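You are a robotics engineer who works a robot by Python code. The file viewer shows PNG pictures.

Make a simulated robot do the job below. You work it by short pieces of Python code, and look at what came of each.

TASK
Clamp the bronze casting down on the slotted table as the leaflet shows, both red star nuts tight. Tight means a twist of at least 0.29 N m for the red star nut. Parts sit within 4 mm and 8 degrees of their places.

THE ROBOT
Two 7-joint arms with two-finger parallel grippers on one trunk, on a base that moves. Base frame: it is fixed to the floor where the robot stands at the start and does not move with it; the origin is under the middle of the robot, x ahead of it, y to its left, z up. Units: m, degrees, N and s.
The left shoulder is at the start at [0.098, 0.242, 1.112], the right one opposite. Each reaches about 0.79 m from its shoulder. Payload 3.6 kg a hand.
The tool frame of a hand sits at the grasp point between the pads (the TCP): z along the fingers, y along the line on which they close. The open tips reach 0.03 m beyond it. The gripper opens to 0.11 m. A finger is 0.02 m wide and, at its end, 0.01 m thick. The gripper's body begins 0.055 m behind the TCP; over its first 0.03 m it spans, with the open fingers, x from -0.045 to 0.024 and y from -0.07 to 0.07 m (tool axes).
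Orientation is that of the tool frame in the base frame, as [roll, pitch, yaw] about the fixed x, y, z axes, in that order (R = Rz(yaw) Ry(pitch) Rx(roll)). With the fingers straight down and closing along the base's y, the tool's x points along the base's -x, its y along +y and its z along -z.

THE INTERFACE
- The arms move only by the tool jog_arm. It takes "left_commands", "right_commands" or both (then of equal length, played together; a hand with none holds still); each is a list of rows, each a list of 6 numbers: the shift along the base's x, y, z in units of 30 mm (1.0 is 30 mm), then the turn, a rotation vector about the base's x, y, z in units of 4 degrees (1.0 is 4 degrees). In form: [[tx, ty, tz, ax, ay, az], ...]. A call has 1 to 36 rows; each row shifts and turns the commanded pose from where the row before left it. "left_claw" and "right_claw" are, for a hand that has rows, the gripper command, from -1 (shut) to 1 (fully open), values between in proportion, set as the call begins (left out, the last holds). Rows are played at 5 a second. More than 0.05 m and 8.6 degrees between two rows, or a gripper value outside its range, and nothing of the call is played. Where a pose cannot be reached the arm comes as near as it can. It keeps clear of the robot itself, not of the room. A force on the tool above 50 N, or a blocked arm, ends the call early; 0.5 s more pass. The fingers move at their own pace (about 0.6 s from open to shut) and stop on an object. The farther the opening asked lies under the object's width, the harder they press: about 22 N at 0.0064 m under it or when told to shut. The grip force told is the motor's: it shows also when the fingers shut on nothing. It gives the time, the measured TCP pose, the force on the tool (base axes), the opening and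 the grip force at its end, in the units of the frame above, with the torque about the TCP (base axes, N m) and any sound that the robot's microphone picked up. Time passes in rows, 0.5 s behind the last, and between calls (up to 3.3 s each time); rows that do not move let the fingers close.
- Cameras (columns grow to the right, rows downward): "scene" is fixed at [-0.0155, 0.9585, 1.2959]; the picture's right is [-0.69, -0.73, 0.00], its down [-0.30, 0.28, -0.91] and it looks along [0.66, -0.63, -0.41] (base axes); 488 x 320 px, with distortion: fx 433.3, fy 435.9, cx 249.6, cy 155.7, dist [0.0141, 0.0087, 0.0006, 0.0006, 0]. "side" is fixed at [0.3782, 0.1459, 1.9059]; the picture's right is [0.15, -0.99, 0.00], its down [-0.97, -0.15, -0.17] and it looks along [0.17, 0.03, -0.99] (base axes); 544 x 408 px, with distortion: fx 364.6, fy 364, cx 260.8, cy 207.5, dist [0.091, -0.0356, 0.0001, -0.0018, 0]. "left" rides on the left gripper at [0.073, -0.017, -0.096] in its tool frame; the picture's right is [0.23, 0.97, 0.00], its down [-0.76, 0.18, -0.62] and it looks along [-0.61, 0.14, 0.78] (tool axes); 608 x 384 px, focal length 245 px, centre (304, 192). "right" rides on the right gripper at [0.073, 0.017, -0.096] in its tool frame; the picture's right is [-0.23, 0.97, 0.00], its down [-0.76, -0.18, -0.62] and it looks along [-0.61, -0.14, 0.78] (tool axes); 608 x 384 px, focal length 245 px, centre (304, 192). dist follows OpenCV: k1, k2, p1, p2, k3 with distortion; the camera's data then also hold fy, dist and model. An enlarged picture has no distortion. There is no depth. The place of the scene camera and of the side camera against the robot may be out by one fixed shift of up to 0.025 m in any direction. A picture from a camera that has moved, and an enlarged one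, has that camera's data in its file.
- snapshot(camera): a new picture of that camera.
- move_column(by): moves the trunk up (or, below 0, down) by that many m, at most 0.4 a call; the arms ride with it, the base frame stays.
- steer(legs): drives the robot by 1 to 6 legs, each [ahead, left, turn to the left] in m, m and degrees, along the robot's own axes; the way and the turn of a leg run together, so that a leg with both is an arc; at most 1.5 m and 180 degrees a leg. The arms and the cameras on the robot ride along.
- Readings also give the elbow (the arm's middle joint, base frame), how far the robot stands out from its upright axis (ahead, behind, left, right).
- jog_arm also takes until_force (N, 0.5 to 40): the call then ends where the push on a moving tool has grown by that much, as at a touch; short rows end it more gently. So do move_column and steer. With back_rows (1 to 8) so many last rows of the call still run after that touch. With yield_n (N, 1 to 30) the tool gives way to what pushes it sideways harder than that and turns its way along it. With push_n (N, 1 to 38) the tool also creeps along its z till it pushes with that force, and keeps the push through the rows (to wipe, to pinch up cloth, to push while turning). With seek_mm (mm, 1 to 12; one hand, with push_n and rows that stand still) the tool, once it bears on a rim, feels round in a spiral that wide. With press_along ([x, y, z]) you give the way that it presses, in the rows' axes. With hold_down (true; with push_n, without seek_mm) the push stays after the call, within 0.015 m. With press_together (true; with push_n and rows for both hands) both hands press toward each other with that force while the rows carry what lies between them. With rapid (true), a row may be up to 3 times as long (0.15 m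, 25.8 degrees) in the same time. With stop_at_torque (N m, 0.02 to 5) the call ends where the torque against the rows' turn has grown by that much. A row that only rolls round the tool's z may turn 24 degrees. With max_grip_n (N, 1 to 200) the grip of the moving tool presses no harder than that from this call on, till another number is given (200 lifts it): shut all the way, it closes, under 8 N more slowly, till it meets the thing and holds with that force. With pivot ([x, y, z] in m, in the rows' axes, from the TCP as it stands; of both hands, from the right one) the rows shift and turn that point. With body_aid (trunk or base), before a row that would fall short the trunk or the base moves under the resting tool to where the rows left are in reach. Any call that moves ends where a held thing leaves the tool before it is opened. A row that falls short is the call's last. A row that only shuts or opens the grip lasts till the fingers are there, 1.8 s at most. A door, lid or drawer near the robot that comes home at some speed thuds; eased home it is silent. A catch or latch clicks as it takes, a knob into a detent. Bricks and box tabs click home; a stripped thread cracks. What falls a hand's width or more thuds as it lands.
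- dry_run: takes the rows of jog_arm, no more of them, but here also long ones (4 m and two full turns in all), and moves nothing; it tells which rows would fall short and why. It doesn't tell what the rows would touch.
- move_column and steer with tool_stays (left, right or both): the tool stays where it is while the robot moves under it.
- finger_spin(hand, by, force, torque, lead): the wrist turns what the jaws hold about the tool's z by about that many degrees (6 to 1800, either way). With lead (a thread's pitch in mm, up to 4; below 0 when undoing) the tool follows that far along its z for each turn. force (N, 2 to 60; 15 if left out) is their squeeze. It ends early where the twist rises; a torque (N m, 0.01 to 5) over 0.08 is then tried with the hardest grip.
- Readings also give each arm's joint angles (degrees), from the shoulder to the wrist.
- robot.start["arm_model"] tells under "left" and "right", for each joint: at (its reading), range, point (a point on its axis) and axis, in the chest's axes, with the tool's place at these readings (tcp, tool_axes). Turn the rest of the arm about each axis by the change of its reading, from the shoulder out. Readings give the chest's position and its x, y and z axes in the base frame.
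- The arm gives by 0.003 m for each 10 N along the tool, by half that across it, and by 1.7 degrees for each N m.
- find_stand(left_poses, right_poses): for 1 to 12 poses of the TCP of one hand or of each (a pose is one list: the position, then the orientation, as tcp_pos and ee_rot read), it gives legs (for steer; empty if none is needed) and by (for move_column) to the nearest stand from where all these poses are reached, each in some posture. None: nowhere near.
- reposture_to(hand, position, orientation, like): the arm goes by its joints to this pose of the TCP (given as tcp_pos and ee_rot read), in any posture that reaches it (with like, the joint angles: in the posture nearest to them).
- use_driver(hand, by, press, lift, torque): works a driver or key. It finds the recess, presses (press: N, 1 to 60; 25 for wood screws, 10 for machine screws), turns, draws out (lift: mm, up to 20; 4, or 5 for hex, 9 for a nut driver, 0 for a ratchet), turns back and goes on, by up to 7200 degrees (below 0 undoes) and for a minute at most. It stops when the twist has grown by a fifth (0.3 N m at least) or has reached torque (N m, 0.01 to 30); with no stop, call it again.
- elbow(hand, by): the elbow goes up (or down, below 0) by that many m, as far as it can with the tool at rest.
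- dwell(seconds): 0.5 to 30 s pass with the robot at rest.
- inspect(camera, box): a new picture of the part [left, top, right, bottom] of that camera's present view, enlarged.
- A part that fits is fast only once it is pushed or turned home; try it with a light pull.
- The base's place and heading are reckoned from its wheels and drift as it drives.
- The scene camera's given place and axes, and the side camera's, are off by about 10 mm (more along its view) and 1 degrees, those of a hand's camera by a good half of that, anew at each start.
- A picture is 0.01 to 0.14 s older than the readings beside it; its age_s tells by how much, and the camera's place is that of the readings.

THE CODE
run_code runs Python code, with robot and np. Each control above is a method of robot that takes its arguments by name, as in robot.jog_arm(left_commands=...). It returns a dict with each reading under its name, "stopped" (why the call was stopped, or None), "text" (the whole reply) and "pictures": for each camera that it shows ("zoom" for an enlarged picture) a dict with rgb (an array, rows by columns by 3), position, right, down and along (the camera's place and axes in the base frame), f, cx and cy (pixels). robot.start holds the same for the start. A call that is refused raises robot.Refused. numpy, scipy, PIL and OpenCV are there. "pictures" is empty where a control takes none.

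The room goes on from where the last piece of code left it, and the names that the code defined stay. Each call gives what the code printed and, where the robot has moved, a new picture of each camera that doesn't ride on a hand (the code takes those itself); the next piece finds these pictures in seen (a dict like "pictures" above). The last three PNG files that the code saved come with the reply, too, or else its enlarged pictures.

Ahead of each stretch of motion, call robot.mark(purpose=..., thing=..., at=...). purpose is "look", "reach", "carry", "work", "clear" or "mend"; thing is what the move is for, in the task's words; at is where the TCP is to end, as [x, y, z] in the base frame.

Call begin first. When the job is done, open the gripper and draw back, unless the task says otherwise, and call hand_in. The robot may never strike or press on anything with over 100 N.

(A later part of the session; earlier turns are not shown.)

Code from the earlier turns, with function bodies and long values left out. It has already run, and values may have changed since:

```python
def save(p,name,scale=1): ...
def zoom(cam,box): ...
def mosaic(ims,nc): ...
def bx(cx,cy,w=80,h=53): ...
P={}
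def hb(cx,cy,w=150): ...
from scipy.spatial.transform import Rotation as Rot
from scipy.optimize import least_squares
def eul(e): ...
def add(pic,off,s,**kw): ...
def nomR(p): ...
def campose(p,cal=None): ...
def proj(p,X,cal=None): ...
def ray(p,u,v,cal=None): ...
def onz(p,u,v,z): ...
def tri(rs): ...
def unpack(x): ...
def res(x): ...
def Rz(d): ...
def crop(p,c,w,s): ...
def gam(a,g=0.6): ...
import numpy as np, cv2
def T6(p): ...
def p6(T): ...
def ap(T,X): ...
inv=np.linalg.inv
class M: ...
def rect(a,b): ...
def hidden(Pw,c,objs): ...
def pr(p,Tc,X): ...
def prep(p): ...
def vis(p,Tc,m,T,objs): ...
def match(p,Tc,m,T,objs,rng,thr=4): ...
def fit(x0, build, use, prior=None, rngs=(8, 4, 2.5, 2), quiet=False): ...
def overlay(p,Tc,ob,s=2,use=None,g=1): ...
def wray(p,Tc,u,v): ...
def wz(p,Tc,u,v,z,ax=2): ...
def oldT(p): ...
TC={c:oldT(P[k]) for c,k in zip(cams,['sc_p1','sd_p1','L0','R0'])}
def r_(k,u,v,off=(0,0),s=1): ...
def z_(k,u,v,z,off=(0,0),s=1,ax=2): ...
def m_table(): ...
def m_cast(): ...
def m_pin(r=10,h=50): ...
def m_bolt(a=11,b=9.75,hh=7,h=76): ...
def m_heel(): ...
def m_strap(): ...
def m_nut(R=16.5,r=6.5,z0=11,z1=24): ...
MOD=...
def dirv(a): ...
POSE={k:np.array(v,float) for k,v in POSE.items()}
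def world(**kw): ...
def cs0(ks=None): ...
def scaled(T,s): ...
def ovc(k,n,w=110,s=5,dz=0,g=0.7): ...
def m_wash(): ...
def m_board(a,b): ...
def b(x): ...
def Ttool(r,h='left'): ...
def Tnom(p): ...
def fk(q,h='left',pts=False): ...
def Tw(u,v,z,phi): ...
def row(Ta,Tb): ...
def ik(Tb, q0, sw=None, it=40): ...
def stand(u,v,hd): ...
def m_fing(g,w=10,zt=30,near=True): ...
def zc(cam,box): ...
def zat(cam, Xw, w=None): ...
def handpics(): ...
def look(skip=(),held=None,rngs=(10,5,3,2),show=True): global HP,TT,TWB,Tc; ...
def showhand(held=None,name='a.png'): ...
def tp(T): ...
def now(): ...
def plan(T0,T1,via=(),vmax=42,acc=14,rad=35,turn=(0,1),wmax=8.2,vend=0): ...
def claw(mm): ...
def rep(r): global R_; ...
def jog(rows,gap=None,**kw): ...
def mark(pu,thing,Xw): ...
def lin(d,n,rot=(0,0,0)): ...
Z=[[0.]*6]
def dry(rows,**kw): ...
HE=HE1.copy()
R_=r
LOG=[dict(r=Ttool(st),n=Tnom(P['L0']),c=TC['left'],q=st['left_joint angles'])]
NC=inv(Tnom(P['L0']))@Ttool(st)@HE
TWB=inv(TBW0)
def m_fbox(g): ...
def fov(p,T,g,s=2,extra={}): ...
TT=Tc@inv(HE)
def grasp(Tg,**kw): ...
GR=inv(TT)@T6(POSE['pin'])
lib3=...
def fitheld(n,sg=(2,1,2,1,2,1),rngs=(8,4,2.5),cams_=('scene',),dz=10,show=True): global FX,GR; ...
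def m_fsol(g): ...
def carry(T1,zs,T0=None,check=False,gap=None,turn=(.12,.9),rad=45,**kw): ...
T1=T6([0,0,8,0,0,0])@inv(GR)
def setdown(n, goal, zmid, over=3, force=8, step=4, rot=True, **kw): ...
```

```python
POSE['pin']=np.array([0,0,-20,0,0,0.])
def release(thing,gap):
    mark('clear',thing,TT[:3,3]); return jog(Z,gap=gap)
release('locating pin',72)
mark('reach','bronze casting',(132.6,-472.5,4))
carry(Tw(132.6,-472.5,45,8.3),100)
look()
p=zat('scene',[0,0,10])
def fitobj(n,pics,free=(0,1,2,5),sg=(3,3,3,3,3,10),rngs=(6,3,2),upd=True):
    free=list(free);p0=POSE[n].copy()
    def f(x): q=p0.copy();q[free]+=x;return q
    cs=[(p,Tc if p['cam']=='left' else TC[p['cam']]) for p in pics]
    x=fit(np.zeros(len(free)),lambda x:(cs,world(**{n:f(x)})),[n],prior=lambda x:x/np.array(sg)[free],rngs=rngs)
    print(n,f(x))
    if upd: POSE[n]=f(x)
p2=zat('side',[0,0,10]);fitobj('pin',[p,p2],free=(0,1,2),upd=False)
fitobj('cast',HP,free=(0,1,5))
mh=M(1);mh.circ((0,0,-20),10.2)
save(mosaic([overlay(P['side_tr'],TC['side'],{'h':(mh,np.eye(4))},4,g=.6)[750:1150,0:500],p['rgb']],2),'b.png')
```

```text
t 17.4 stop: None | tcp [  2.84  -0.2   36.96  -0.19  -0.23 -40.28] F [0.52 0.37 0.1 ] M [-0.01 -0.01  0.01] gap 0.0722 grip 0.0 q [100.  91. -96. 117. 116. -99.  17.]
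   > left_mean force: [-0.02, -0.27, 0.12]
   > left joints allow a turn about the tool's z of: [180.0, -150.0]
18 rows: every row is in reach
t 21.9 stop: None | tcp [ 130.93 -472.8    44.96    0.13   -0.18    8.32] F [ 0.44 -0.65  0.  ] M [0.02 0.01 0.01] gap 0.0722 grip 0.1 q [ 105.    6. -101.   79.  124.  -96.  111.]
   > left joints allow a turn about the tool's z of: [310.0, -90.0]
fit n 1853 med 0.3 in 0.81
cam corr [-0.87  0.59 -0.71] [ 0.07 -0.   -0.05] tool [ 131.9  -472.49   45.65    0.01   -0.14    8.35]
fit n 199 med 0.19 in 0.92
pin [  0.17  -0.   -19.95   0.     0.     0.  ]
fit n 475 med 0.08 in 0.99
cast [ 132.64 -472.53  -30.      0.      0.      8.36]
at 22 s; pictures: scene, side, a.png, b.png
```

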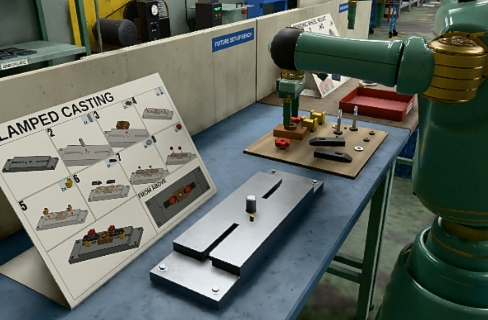

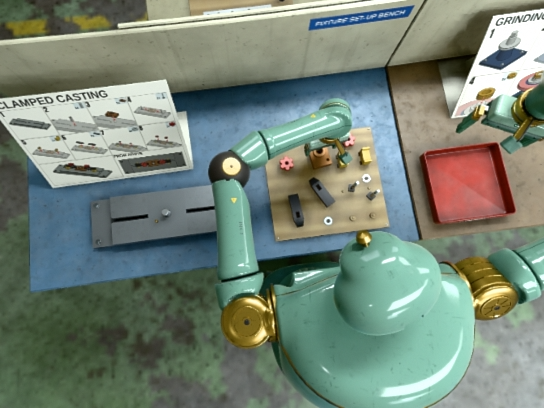

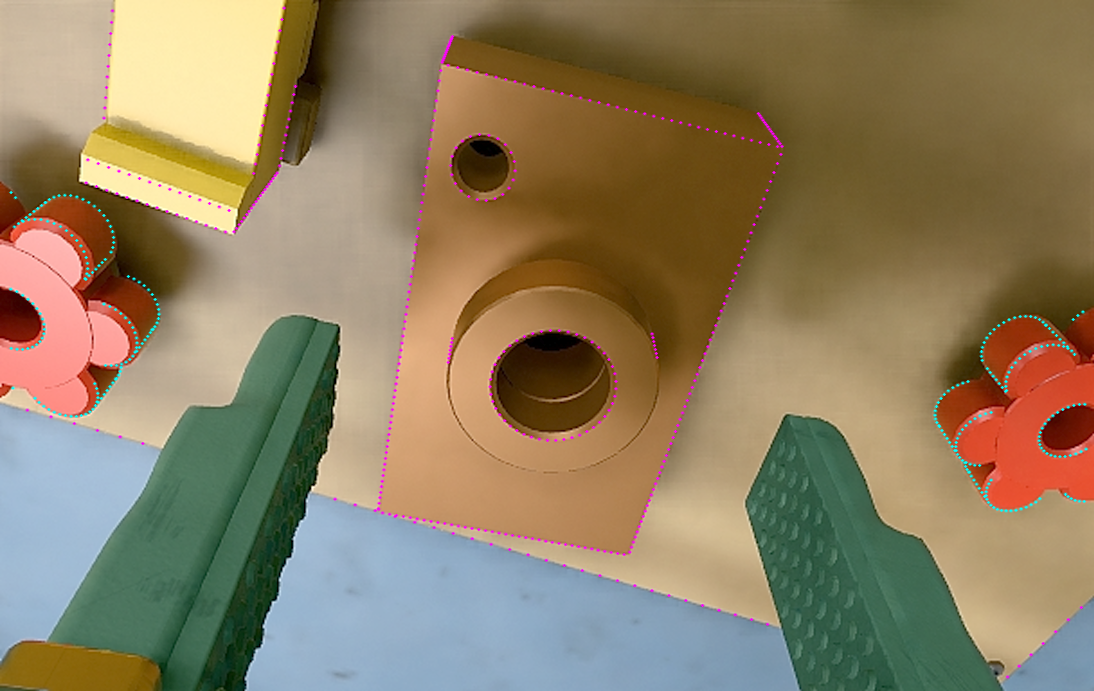

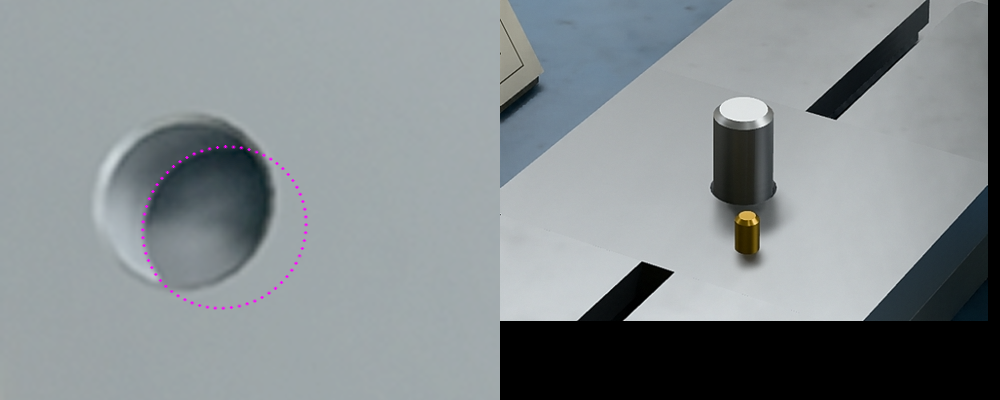

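```python
r=grasp(Tw(132.6,-472.5,5,8.35))
assert 0.051<r['left_finger_gap']<0.058
look(skip=['cast'],show=False);fitobj('cast',HP,free=(0,1,5))
GR=inv(TT)@T6(POSE['cast']);print(p6(GR))
mark('carry','bronze casting',(0,0,35))
carry(T6([0,0,40,0,0,-90])@inv(GR),110,turn=(.15,.92))
look(held='cast',show=False);fitheld('cast')
```

```text
t 23.2 stop: None | tcp [ 130.98 -472.28    4.45    0.13   -0.18    8.32] F [-0.21 -0.36  0.  ] M [-0.02  0.03  0.01] gap 0.0722 grip 0.2 q [ 101.    5. -102.   78.  118.  -93.  109.]
   > left joints allow a turn about the tool's z of: [300.0, -90.0]
t 24.4 stop: None | tcp [ 132.11 -471.98    3.25    0.21   -0.07    8.32] F [-2.14 -0.21  0.  ] M [-0.14 -0.26 -0.02] gap 0.0561 grip 21.7 q [ 100.    5. -102.   77.  118.  -93.  109.]
   > left_mean force: [0.11, -0.56, -0.18]
   > left joints allow a turn about the tool's z of: [300.0, -90.0]
fit n 841 med 0.49 in 0.71
cam corr [0.72 1.02 2.68] [-0.02  0.03 -0.11] tool [ 132.53 -472.68    4.15    0.01    0.01    8.33]
fit n 269 med 0.13 in 0.98
cast [ 132.61 -472.3   -30.      0.      0.      8.35]
[ -0.13   0.35  34.15 179.99   0.01 179.98]
20 rows: every row is in reach
t 29.6 stop: None | tcp [  0.76   1.24  75.74   0.1   -0.2  -90.08] F [-0.1 -0.7 -9.9] M [ 0.02 -0.06  0.  ] gap 0.0561 grip 22.0 q [  90.   92.  -79.  118.  123. -107.  -29.]
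   > left joints allow a turn about the tool's z of: [140.0, -200.0]
fit n 206 med 0.08 in 1.0
cam corr [ 0.16 -1.79 -1.63] [ 0.   -0.06  0.08] tool [ -1.57  -0.4   74.09   0.17  -0.24 -89.96]
fit n 433 med 0.25 in 0.99
cast moved in hand [ 0.09 -0.04 -0.35  0.13  0.1   0.  ] now at [ -1.14  -0.32  40.29   0.1    0.25 -89.94]
at 30 s; pictures: scene, side, a.png
```

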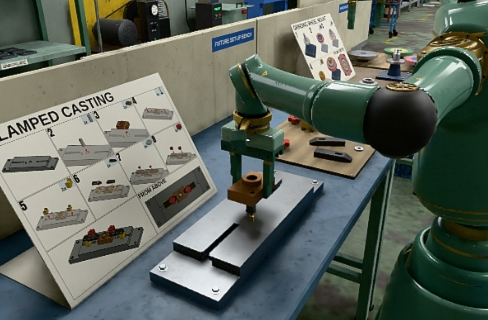

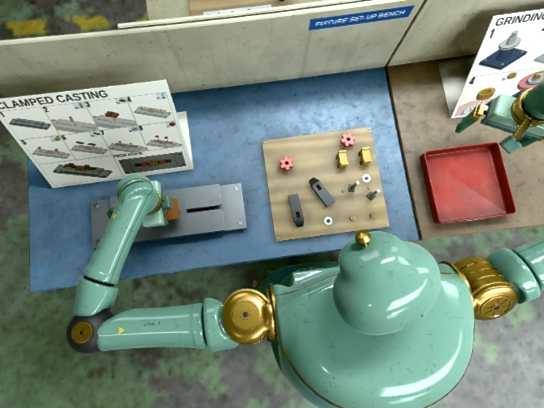

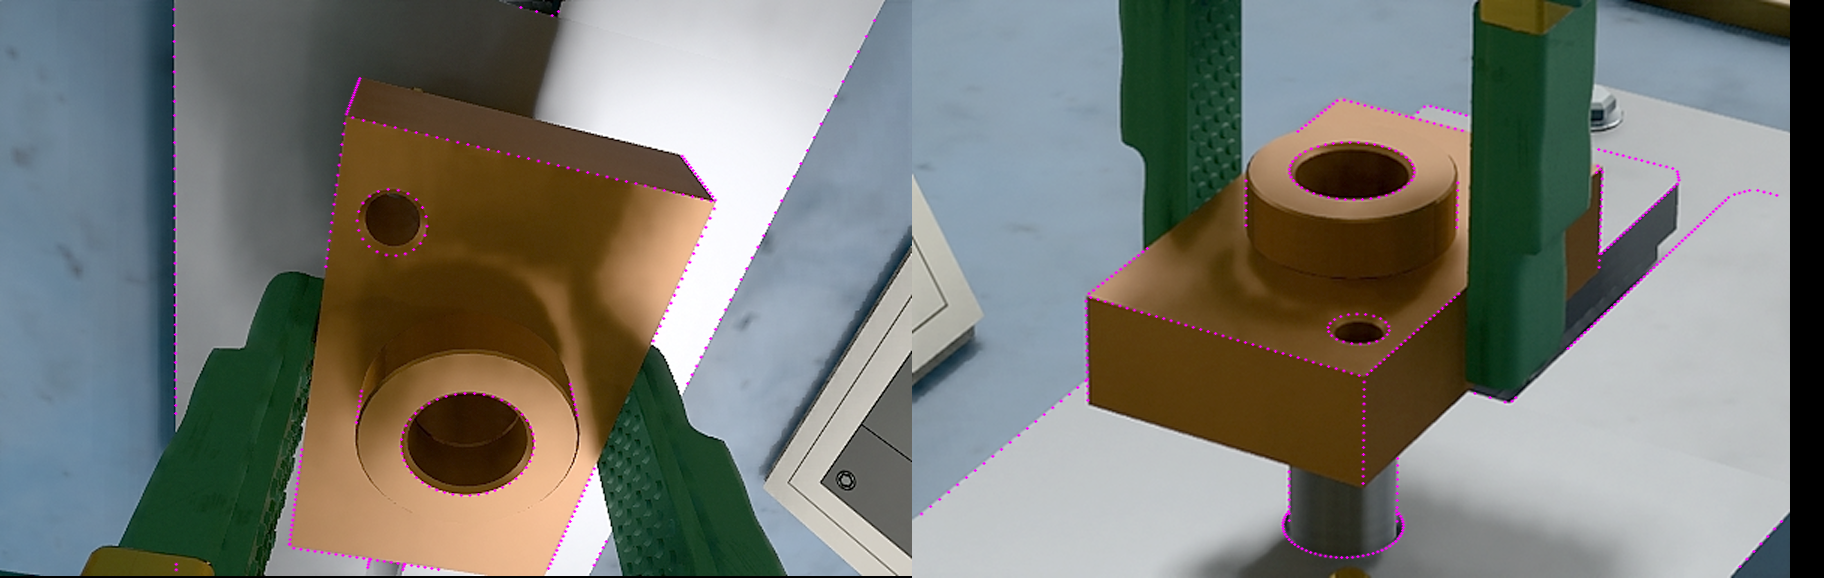

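```python
setdown('cast',[0,0,0,0,0,-90],33,over=5,force=13,rot=False)
look(held='cast',show=False);fitheld('cast')
```

```text
corr [ 1.14  0.32 -7.29] [0. 0. 0.]
t 32.9 stop: stopped in row 12 (left hand): the force on the tool changed by as much as was asked; the commanded pose now lies on the row's line, as far along as the tool got | tcp [  1.65  -1.28  33.91  -0.    -0.1  -90.08] F [ 1.83  0.93 -7.  ] M [-0.14  0.07 -0.02] gap 0.056 grip 22.2 q [ 86.  91. -82. 117. 116. -98. -33.]
   > left joints allow a turn about the tool's z of: [130.0, -200.0]
   > stopped in row 12 (left hand): the force on the tool changed by as much as was asked; the commanded pose now lies on the row's line, as far along as the tool got
fit n 188 med 0.07 in 0.93
cam corr [-0.58 -0.79  0.09] [-0.02  0.08  0.01] tool [ -0.38   0.58  34.13   0.04  -0.19 -89.94]
fit n 427 med 0.23 in 0.96
cast moved in hand [-0.08 -0.01  0.14  0.05 -0.01 -0.04] now at [ -0.     0.5    0.19  -0.01   0.12 -89.88]
at 33 s; pictures: scene, side, a.png
```

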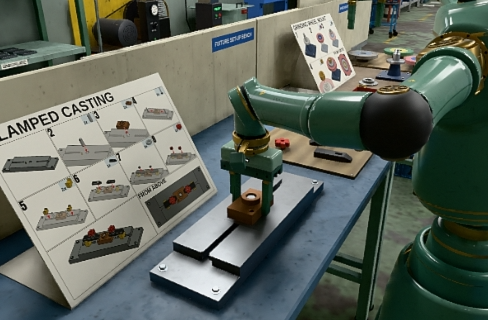

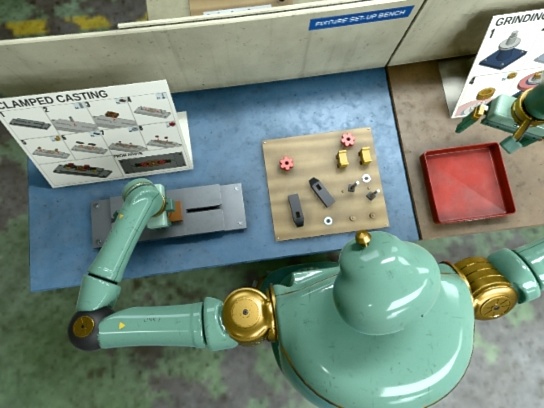

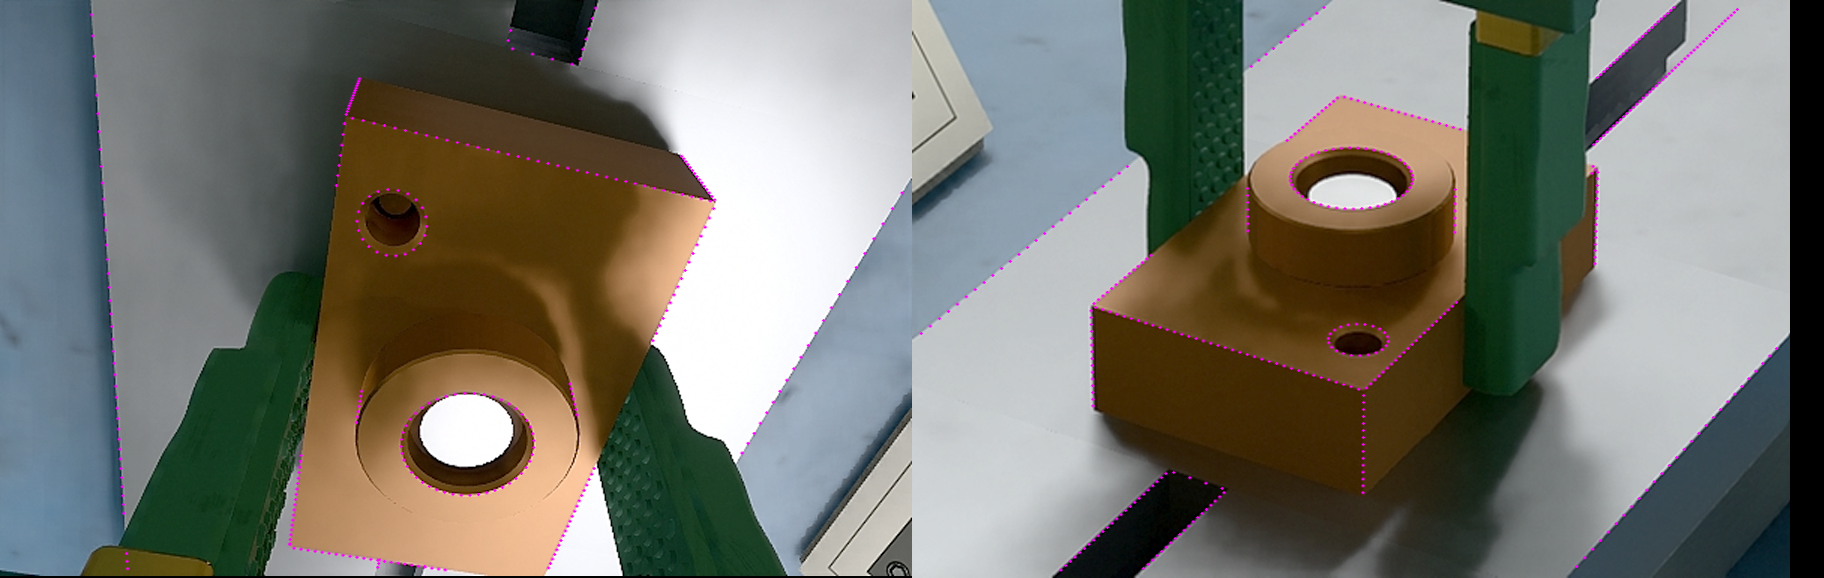

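```python
POSE['cast']=np.array([0,0.3,0,0,0,-90.])
release('bronze casting',70)
mark('reach','T-bolt',(11.1,-556.8,48))
carry(Tw(11.1,-556.8,90,-107),115)
look()
fitobj('boltA',HP,free=(0,1,5))
fitobj('cast',[zat('scene',[0,0,10]),zat('side',[0,0,10])])
```

```text
t 33.5 stop: None | tcp [  0.16  -0.87  33.4   -0.    -0.1  -90.08] F [0.48 0.59 0.1 ] M [-0.02 -0.   -0.02] gap 0.0699 grip 0.0 q [ 85.  91. -82. 117. 116. -98. -33.]
   > left_mean force: [0.13, 0.31, -1.39]
   > left joints allow a turn about the tool's z of: [130.0, -200.0]
19 rows: every row is in reach
t 38.4 stop: None | tcp [  14.87 -558.14   91.      0.12    0.07 -106.88] F [0.43 0.4  0.2 ] M [ 0.01 -0.01  0.04] gap 0.0699 grip 0.1 q [  99.   -5.  -86.   91.  126. -117.   28.]
   > left joints allow a turn about the tool's z of: [220.0, -190.0]
fit n 2124 med 0.35 in 0.9
cam corr [ 2.78  0.32 -1.05] [-0.01 -0.05 -0.14] tool [  14.8  -556.85   90.58    0.09    0.21 -106.95]
fit n 329 med 0.15 in 0.99
boltA [  11.11 -556.79  -30.      0.      0.    -17.09]
fit n 609 med 0.14 in 0.97
cast [  0.08   0.29   0.13   0.     0.   -89.89]
at 38 s; pictures: scene, side, a.png
```

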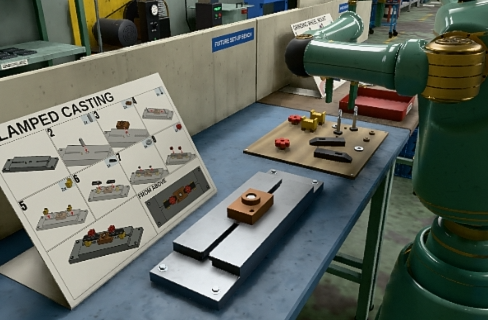

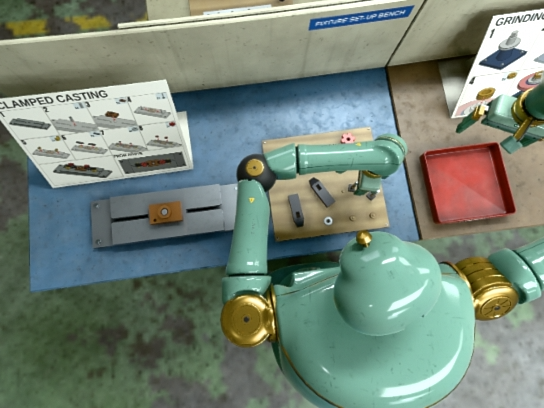

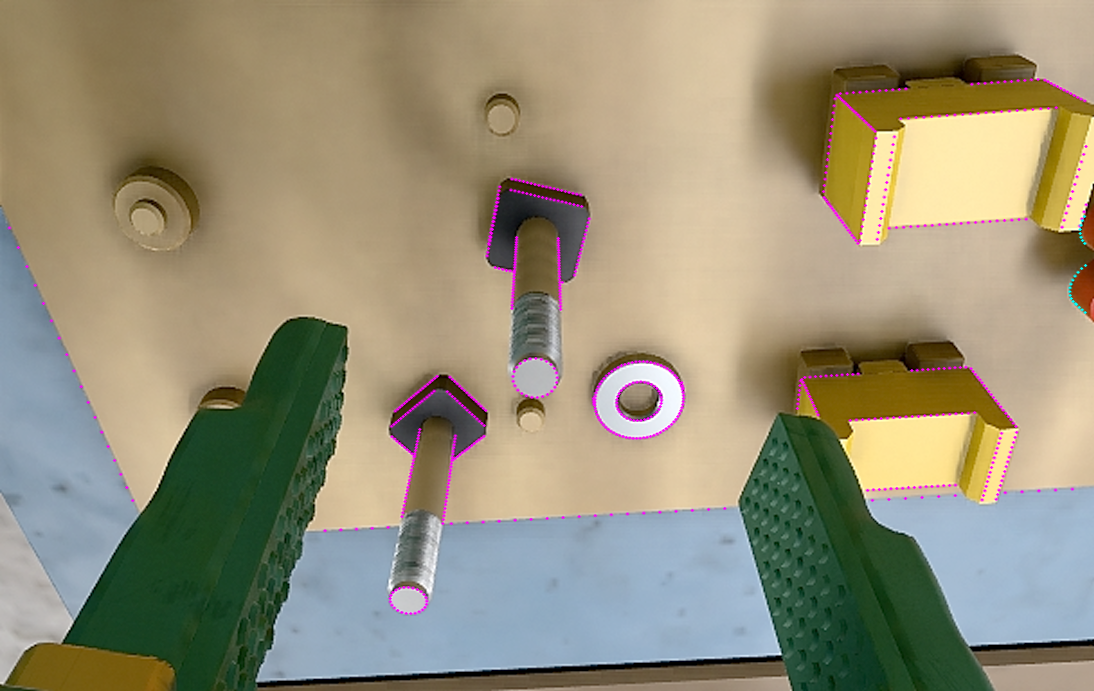

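```python
POSE['cast'][2]=0
def grasp(Tg,gap=None,**kw):
    jog(plan(TT,Tg,vmax=16,acc=8),gap=gap)
    return jog(Z,left_claw=-1,**kw)
def took(n,lo,hi):
    global GR
    assert lo<R_['left_finger_gap']*1000<hi
    look(skip=[n],show=False);fitobj(n,HP,free=(0,1,5),sg=(3,3,3,3,3,.01 if n[0]=='w' else 5))
    GR=inv(TT)@T6(POSE[n]);print('GR',p6(GR))
grasp(Tw(11.1,-556.8,46,-107.1),gap=28)
took('boltA',7,11)
mark('carry','T-bolt',(0,66,56.5))
carry(T6([0,182,-11,0,0,90])@inv(GR),135,turn=(.12,.85))
look(held='boltA',show=False);fitheld('boltA',sg=(2,1,2,1,2,5),dz=25)
```

```text
t 40.0 stop: None | tcp [  10.29 -555.58   42.46    0.19    0.26 -107.58] F [ 0.33  0.42 -0.8 ] M [-0.01  0.    0.  ] gap 0.0284 grip 0.0 q [  94.   -5.  -88.   91.  119. -114.   26.]
   > left joints allow a turn about the tool's z of: [220.0, -190.0]
t 40.6 stop: None | tcp [   9.85 -555.66   41.96    0.28    0.23 -107.58] F [ 0.02  0.41 -0.6 ] M [-0.   -0.04  0.02] gap 0.0091 grip 22.0 q [  93.   -5.  -88.   91.  119. -114.   26.]
   > left_mean force: [-0.21, -0.06, -0.25]
   > left joints allow a turn about the tool's z of: [220.0, -190.0]
fit n 1162 med 0.46 in 0.82
cam corr [ 0.57 -0.65  1.57] [-0.02  0.03 -0.03] tool [   9.65 -555.64   44.72    0.14    0.35 -107.47]
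fit n 239 med 0.21 in 0.98
boltA [   9.55 -556.79  -30.      0.      0.    -16.97]
GR [ -1.16   0.73  74.71 179.97   0.38  89.5 ]
25 rows: every row is in reach
t 45.9 stop: None | tcp [ -1.21 178.85  63.22   0.4    0.1   -0.68] F [-0.45  0.24  0.  ] M [0.   0.   0.05] gap 0.0091 grip 21.8 q [ 100.   93.  -91.   84.  123. -104.   23.]
   > left joints allow a turn about the tool's z of: [190.0, -150.0]
fit n 246 med 0.15 in 0.94
cam corr [16.54  2.23  5.12] [5.26 0.7  0.71] tool [  7.4  180.5   62.24   0.21   5.44  -0.69]
fit n 147 med 0.35 in 0.8
boltA moved in hand [ 1.04 -0.32 -1.69 -0.01 -0.53  0.41] now at [  1.1  181.17 -10.5    4.87  -0.53  89.36]
at 46 s; pictures: scene, side, a.png
```

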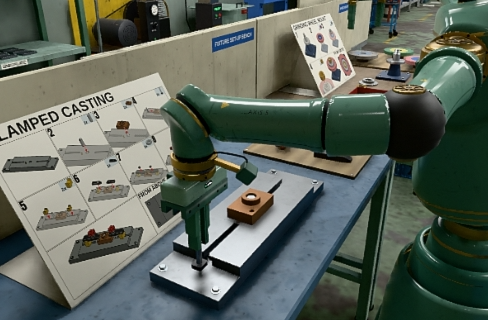

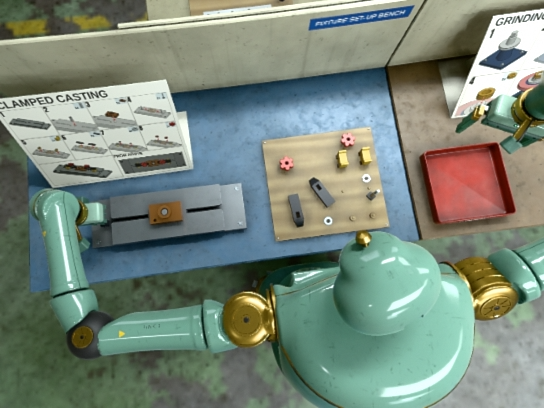

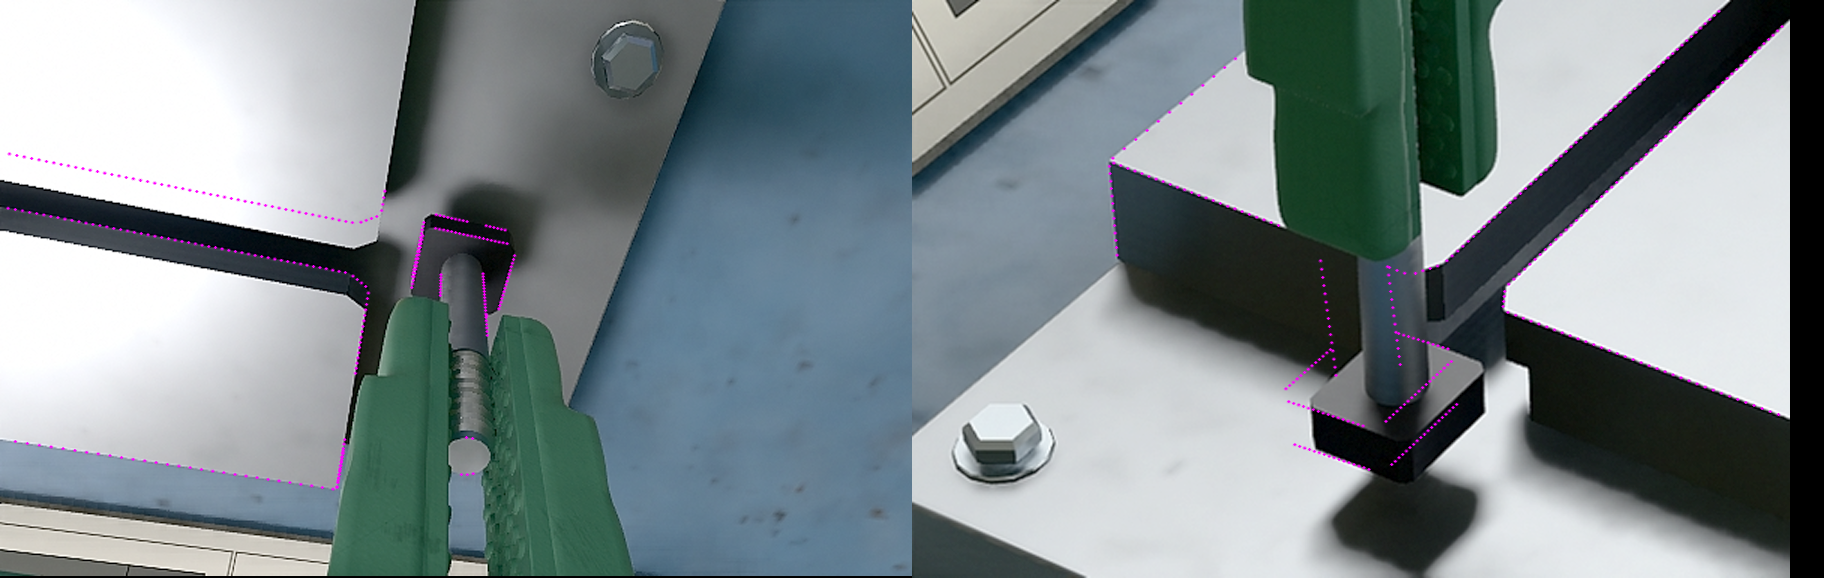

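```python
lib4=r'''
def fit(x0,build,use,prior=None,rngs=(8,4,2.5,2),quiet=False):
    global SCORE
    x=np.array(x0,float)
    for rng in rngs:
        cs,ob=build(x); Ms=[]
        for i,(p,Tc) in enumerate(cs):
            for n in use:
                mm=match(p,Tc,*ob[n],list(ob.values()),rng)
                if len(mm[0]): Ms.append((i,n)+mm)
        fs=max(0.5,rng/4)
        def raw(x):
            cs,ob=build(x)
            return np.concatenate([np.sum((pr(cs[i][0],cs[i][1],ap(ob[n][1],pl))-uv)*nn,1) for i,n,pl,uv,nn in Ms])
        def rs(x):
            r=raw(x); r=np.sign(r)*fs*np.sqrt(np.log1p((r/fs)**2))
            return r if prior is None else np.r_[r,prior(x)*1.5]
        x=least_squares(rs,x,max_nfev=25).x
    r=raw(x); SCORE=int(np.sum(np.abs(r)<1))
    if not quiet: print('fit n',len(r),'med',round(float(np.median(np.abs(r))),2),'in',round(float(np.mean(np.abs(r)<1)),2),end=' | ')
    return x
def look(skip=(),held=None,rngs=(10,5,3,2),show=True):
    global HP,Tc,TWB,TT
    HP=handpics(); Tn=Tnom(HP[0]); T0=TWB@Tn@NC
    T0[:3,3]=.5*T0[:3,3]+.5*(TWB@Ttool(R_)@HE)[:3,3]
    use=[n for n in POSE if n not in skip and n!=held]
    def Tx(x):
        T=T0@T6(np.r_[0,0,0,x[3:]]);T[:3,3]+=x[:3];return T
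    def b(x):
        T=Tx(x); return [(p,T) for p in HP],(world(**{held:T@inv(HE)@GR}) if held else world())
    best=None
    for s in [(0,0),(2.5,0),(-2.5,0),(0,2.5),(0,-2.5)]:
        x=fit(np.r_[s,0,0,0,0],b,use,prior=lambda x:x/[3,3,2,.02,.02,.02],rngs=rngs[:3],quiet=True)
        if best is None or SCORE>best[0]: best=(SCORE,x)
    x=fit(best[1],b,use,prior=lambda x:x/[5,5,5,.1,.1,.1],rngs=rngs[2:])
    Tc=Tx(x); TT=Tc@inv(HE)
    LOG.append(dict(r=Ttool(R_),n=Tn,c=Tc,q=R_['left_joint angles']))
    print('cam corr',x,'tool',tp(TT))
    TWB=TWB.copy(); TWB[:3,3]+=.6*x[:3]
    if show: showhand(held)
'''
exec(lib4)
LOG.pop(); TWB[:3,3]-=[16.54,2.23,5.12]
GR=T6([-1.16,0.73,74.71,179.97,0.38,89.5])
NC=NC@T6([0,0,0,0.02,0.01,-0.09])
m=MOD['table'];m.step=3;m.poly([(x,y,-20) for x,y in rect(69.4,224.4)])
for l in LOG: print((l['c']@inv(HE))[:3,3]-(TWB@l['r'])[:3,3], l['c'][:3,3]-(TWB@l['n']@NC)[:3,3], (inv(l['r'])@l['n'])[:3,3])
look(held='boltA',show=False);fitheld('boltA',sg=(2,1,2,1,2,5),dz=25)
```

```text
[-4.71  0.87 -1.65] [-5.03  0.8  -0.6 ] [ 72.33 -15.04 -94.27]
[-2.58  1.88 -1.24] [-3.37  1.84 -1.54] [ 72.03 -15.18 -95.47]
[-1.97  1.09  0.59] [-1.55  2.34 -1.03] [ 72.24 -16.19 -96.92]
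[-1.    1.58 -1.52] [-1.96  1.42 -1.56] [ 71.81 -14.56 -95.5 ]
[-4.81  0.14 -0.46] [-2.93  1.29 -0.66] [ 73.28 -17.03 -95.61]
[-4.83  1.7  -0.98] [-2.77  1.3  -0.97] [ 74.33 -15.88 -95.47]
[-1.8   1.62 -0.28] [-3.64  1.89 -1.67] [ 70.84 -15.42 -96.77]
[-3.22  1.19 -0.78] [-2.93  2.91  1.01] [ 73.07 -16.41 -93.69]
[-5.26  1.27 -0.64] [-2.76  1.12 -0.62] [ 72.73 -17.75 -95.34]
[-4.79  2.98 -0.39] [-3.35  0.33 -0.53] [ 75.26 -16.83 -95.43]
[-3.42  1.62 -0.95] [-0.57  0.65 -1.57] [ 72.96 -17.76 -95.84]
[-0.76  0.66  1.19] [ 0.  0. -0.] [ 73.38 -15.99 -96.26]
fit n 645 med 0.18 in 0.97 | cam corr [-4.11  1.7  -0.46 -0.    0.01  0.02] tool [ -4.7  180.41  63.09   0.32   0.1   -0.59]
fit n 224 med 0.22 in 0.8 | boltA moved in hand [ 0.28  0.1  -1.31  0.45 -0.42 -0.2 ] now at [ -3.56 181.23 -10.3   -0.34  -0.25  90.11]
at 46 s; pictures: a.png
```

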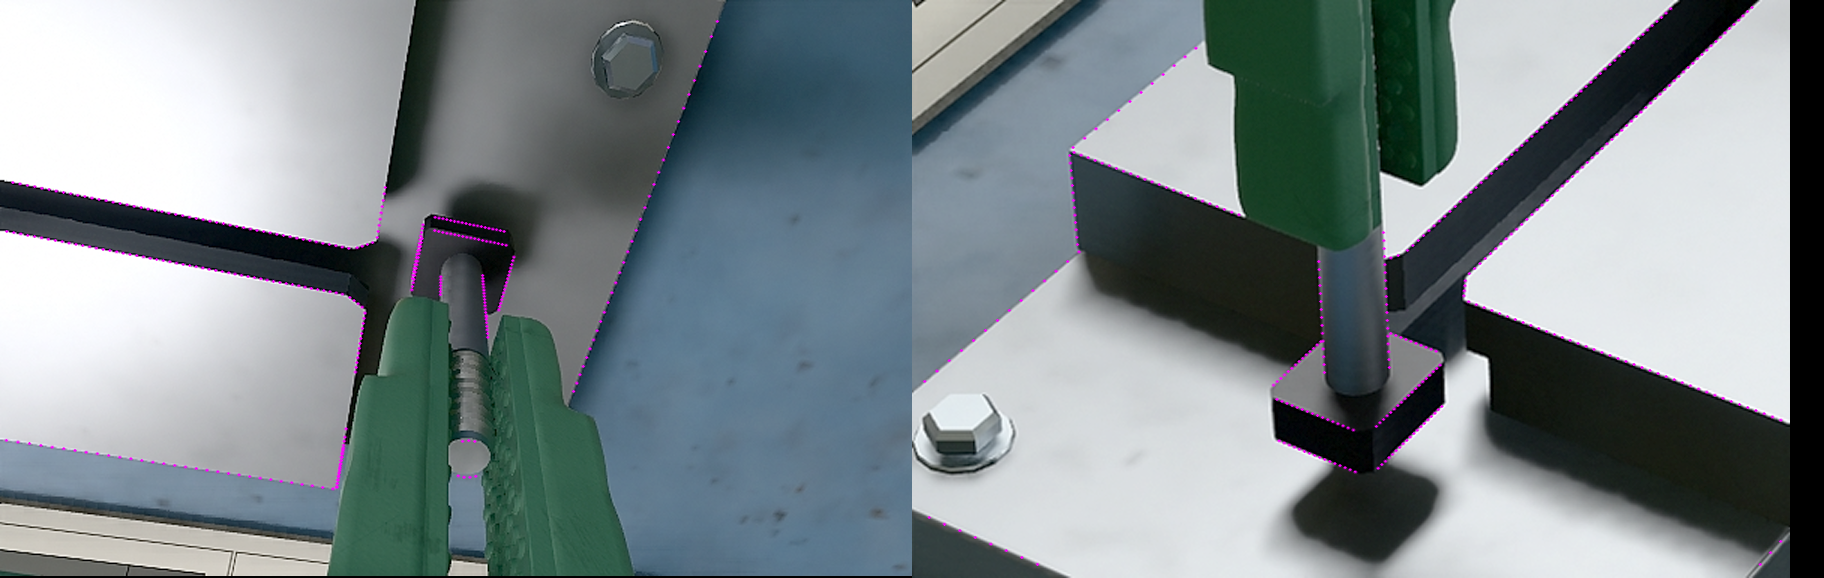

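```python
def recenter(k=12):
    e=[.5*((l['c']@inv(HE))[:3,3]-(TWB@l['r'])[:3,3])+.5*(l['c'][:3,3]-(TWB@l['n']@NC)[:3,3]) for l in LOG[-k:]]
    TWB[:3,3]+=np.median(e,0)
lib4=lib4.replace("TWB=TWB.copy(); TWB[:3,3]+=.6*x[:3]","recenter()");exec(lib4);recenter()
def shift(goal): return np.array(goal,float)-(TT@GR)[:3,3]
jog(lin(shift([0,175,-19.1]),3),until_force=8)
look(held='boltA',show=False);fitheld('boltA',sg=(1,1,1,1,1,3),dz=25)
```

```text
t 47.0 stop: None | tcp [  2.31 174.26  54.43   0.3    0.1   -0.68] F [ 0.14  1.21 -0.6 ] M [ 0.01 -0.    0.  ] gap 0.0091 grip 21.6 q [  99.   93.  -92.   84.  122. -102.   23.]
   > left joints allow a turn about the tool's z of: [190.0, -150.0]
fit n 577 med 0.22 in 0.95 | cam corr [-2.01 -0.25 -0.37 -0.07 -0.03  0.  ] tool [  0.6  173.72  54.02   0.28   0.08  -0.6 ]
fit n 210 med 0.16 in 0.95 | boltA moved in hand [ 0.22 -0.1   0.42 -0.09  0.24  0.09] now at [  1.32 174.46 -19.8   -0.12  -0.3   90.01]
at 47 s; pictures: scene, side, a.png
```

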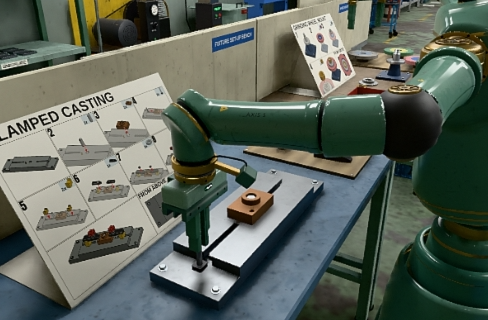

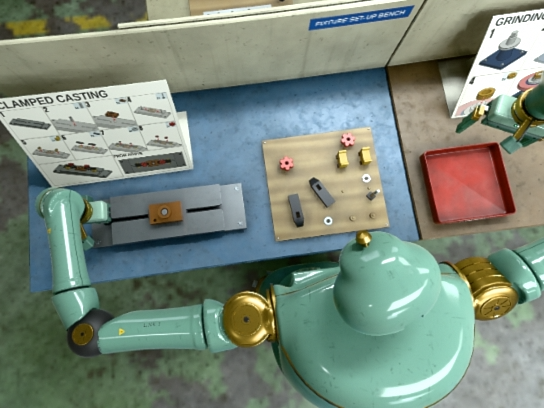

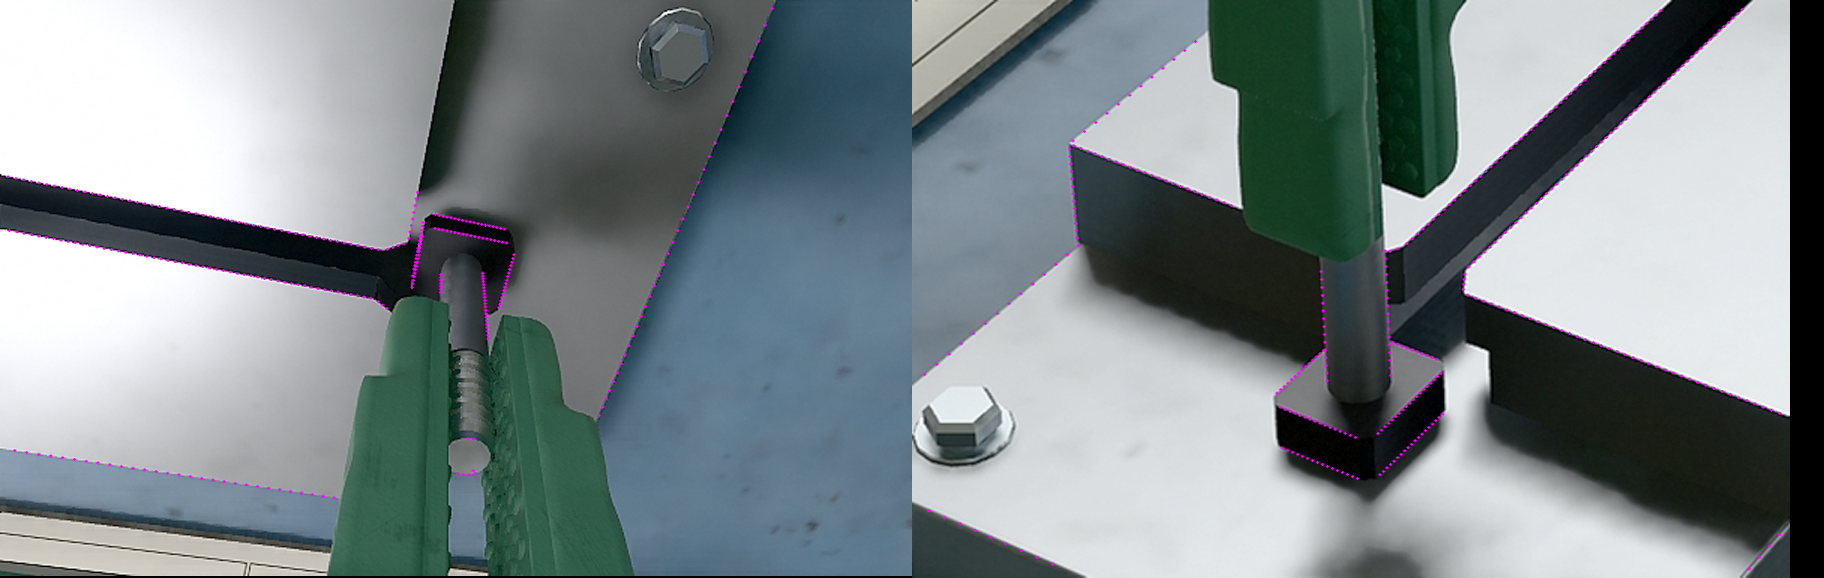

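```python
jog(lin([-0.8,-5,0.4],1)+lin([0,-105,0],21),until_force=7)
look(held='boltA',show=False);fitheld('boltA',sg=(1,1,1,1,1,.1),dz=35)
```

```text
t 51.7 stop: stopped in row 21 (left hand): the force on the tool changed by as much as was asked; the commanded pose now lies on the row's line, as far along as the tool got | tcp [-0.89 76.28 55.23 -0.2   0.   -0.58] F [ 0.7 -2.6 -8. ] M [-0.07  0.03 -0.01] gap 0.0091 grip 22.1 q [  96.   94.  -89.  105.  121. -102.   42.]
   > left joints allow a turn about the tool's z of: [210.0, -130.0]
   > stopped in row 21 (left hand): the force on the tool changed by as much as was asked; the commanded pose now lies on the row's line, as far along as the tool got
fit n 1169 med 0.18 in 0.98 | cam corr [-0.09 -0.08 -0.63 -0.07  0.03  0.04] tool [-0.48 75.28 54.81 -0.26 -0.06 -0.62]
fit n 51 med 0.26 in 0.92 | boltA moved in hand [-0.11 -0.05  0.05 -0.05 -0.19 -0.  ] now at [  0.72  75.32 -19.05  -0.45   0.2   89.99]
at 52 s; pictures: scene, side, a.png
```

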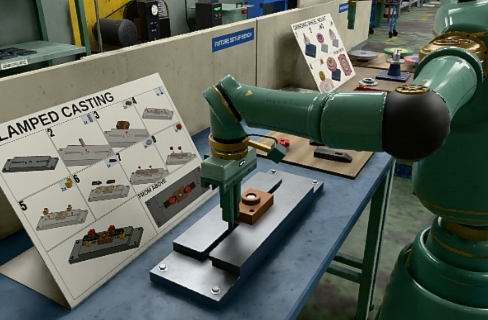

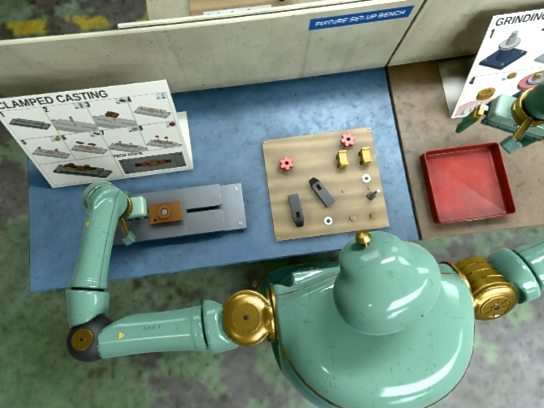

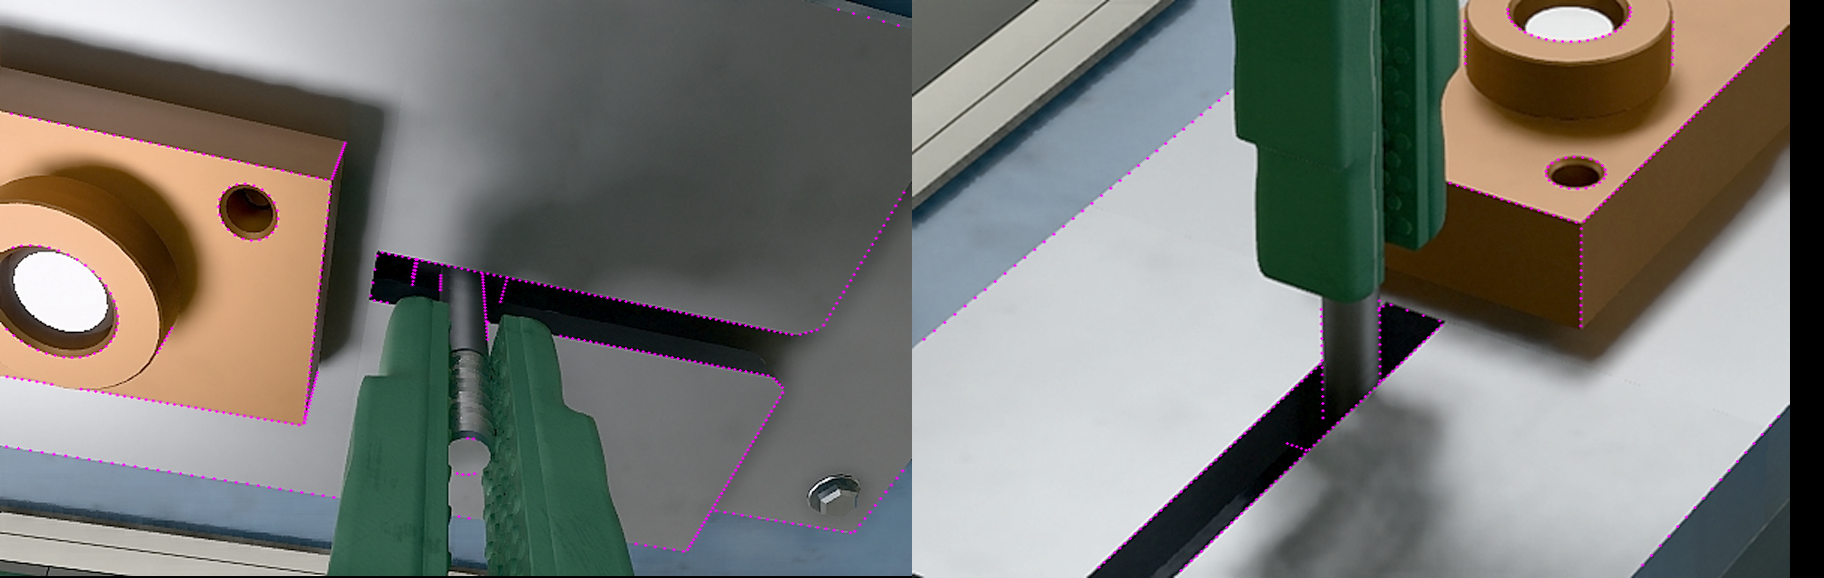

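```python
jog(lin([0,-3,-2.2],1)+lin([0,-6.4,-0.2],2)+Z*2)
look(held='boltA',show=False);fitheld('boltA',sg=(1,1,1,1,1,.1),dz=35)
```

```text
t 52.9 stop: None | tcp [ 0.75 68.91 53.53 -0.   -0.1  -0.58] F [-0.18  0.47 -0.6 ] M [0.01 0.04 0.02] gap 0.0091 grip 21.6 q [  96.   94.  -89.  107.  120. -102.   44.]
   > left_mean force: [-0.31, -0.19, -1.08]
   > left joints allow a turn about the tool's z of: [210.0, -120.0]
fit n 1192 med 0.16 in 0.97 | cam corr [-0.82 -0.13  0.7  -0.06  0.01  0.04] tool [-0.43 67.62 54.81 -0.02 -0.11 -0.56]
fit n 52 med 0.35 in 0.87 | boltA moved in hand [-0.04 -0.01  0.17 -0.09  0.1  -0.  ] now at [  0.77  68.04 -19.23  -0.4   -0.13  90.05]
at 53 s; pictures: scene, side, a.png
```

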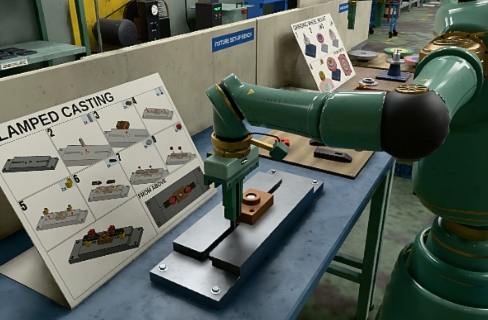

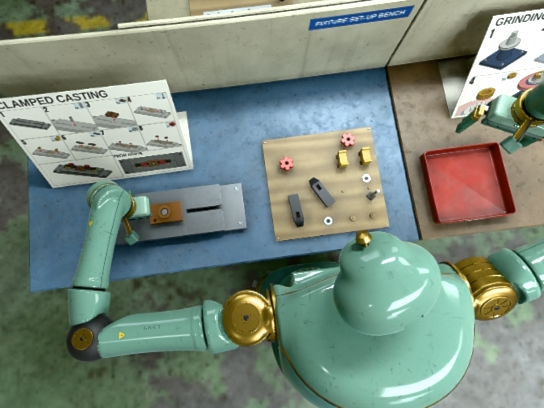

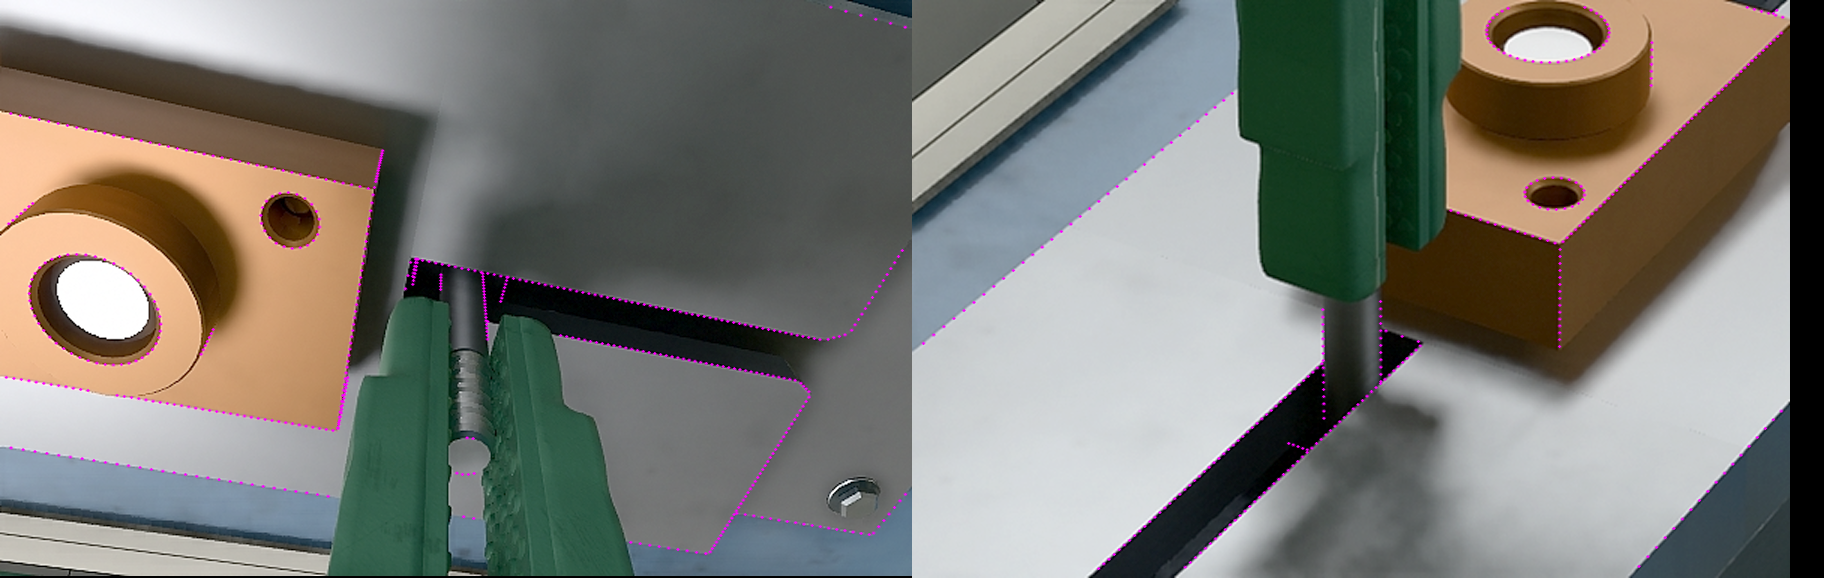

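```python
jog(lin([0,-3.2,-0.5],2),until_force=4)
look(held='boltA',show=False);fitheld('boltA',sg=(1,1,1,1,1,.1),dz=35,show=False)
```

```text
t 53.7 stop: None | tcp [-0.65 66.16 54.93  0.1  -0.1  -0.58] F [-0.19  0.78 -1.2 ] M [ 0.04 -0.    0.02] gap 0.0091 grip 21.2 q [  96.   94.  -89.  107.  120. -102.   44.]
   > left joints allow a turn about the tool's z of: [210.0, -120.0]
fit n 1174 med 0.17 in 0.98 | cam corr [-0.31 -0.18 -0.36 -0.08 -0.1   0.05] tool [-0.3  65.31 54.79  0.09 -0.08 -0.55]
fit n 50 med 0.31 in 0.86 | boltA moved in hand [-0.04  0.04  0.1   0.11  0.08 -0.  ] now at [  0.83  65.82 -19.34  -0.29  -0.13  90.06]
at 54 s; pictures: scene, side, 198_zoom.png, 199_zoom.png, 200_zoom.png
```

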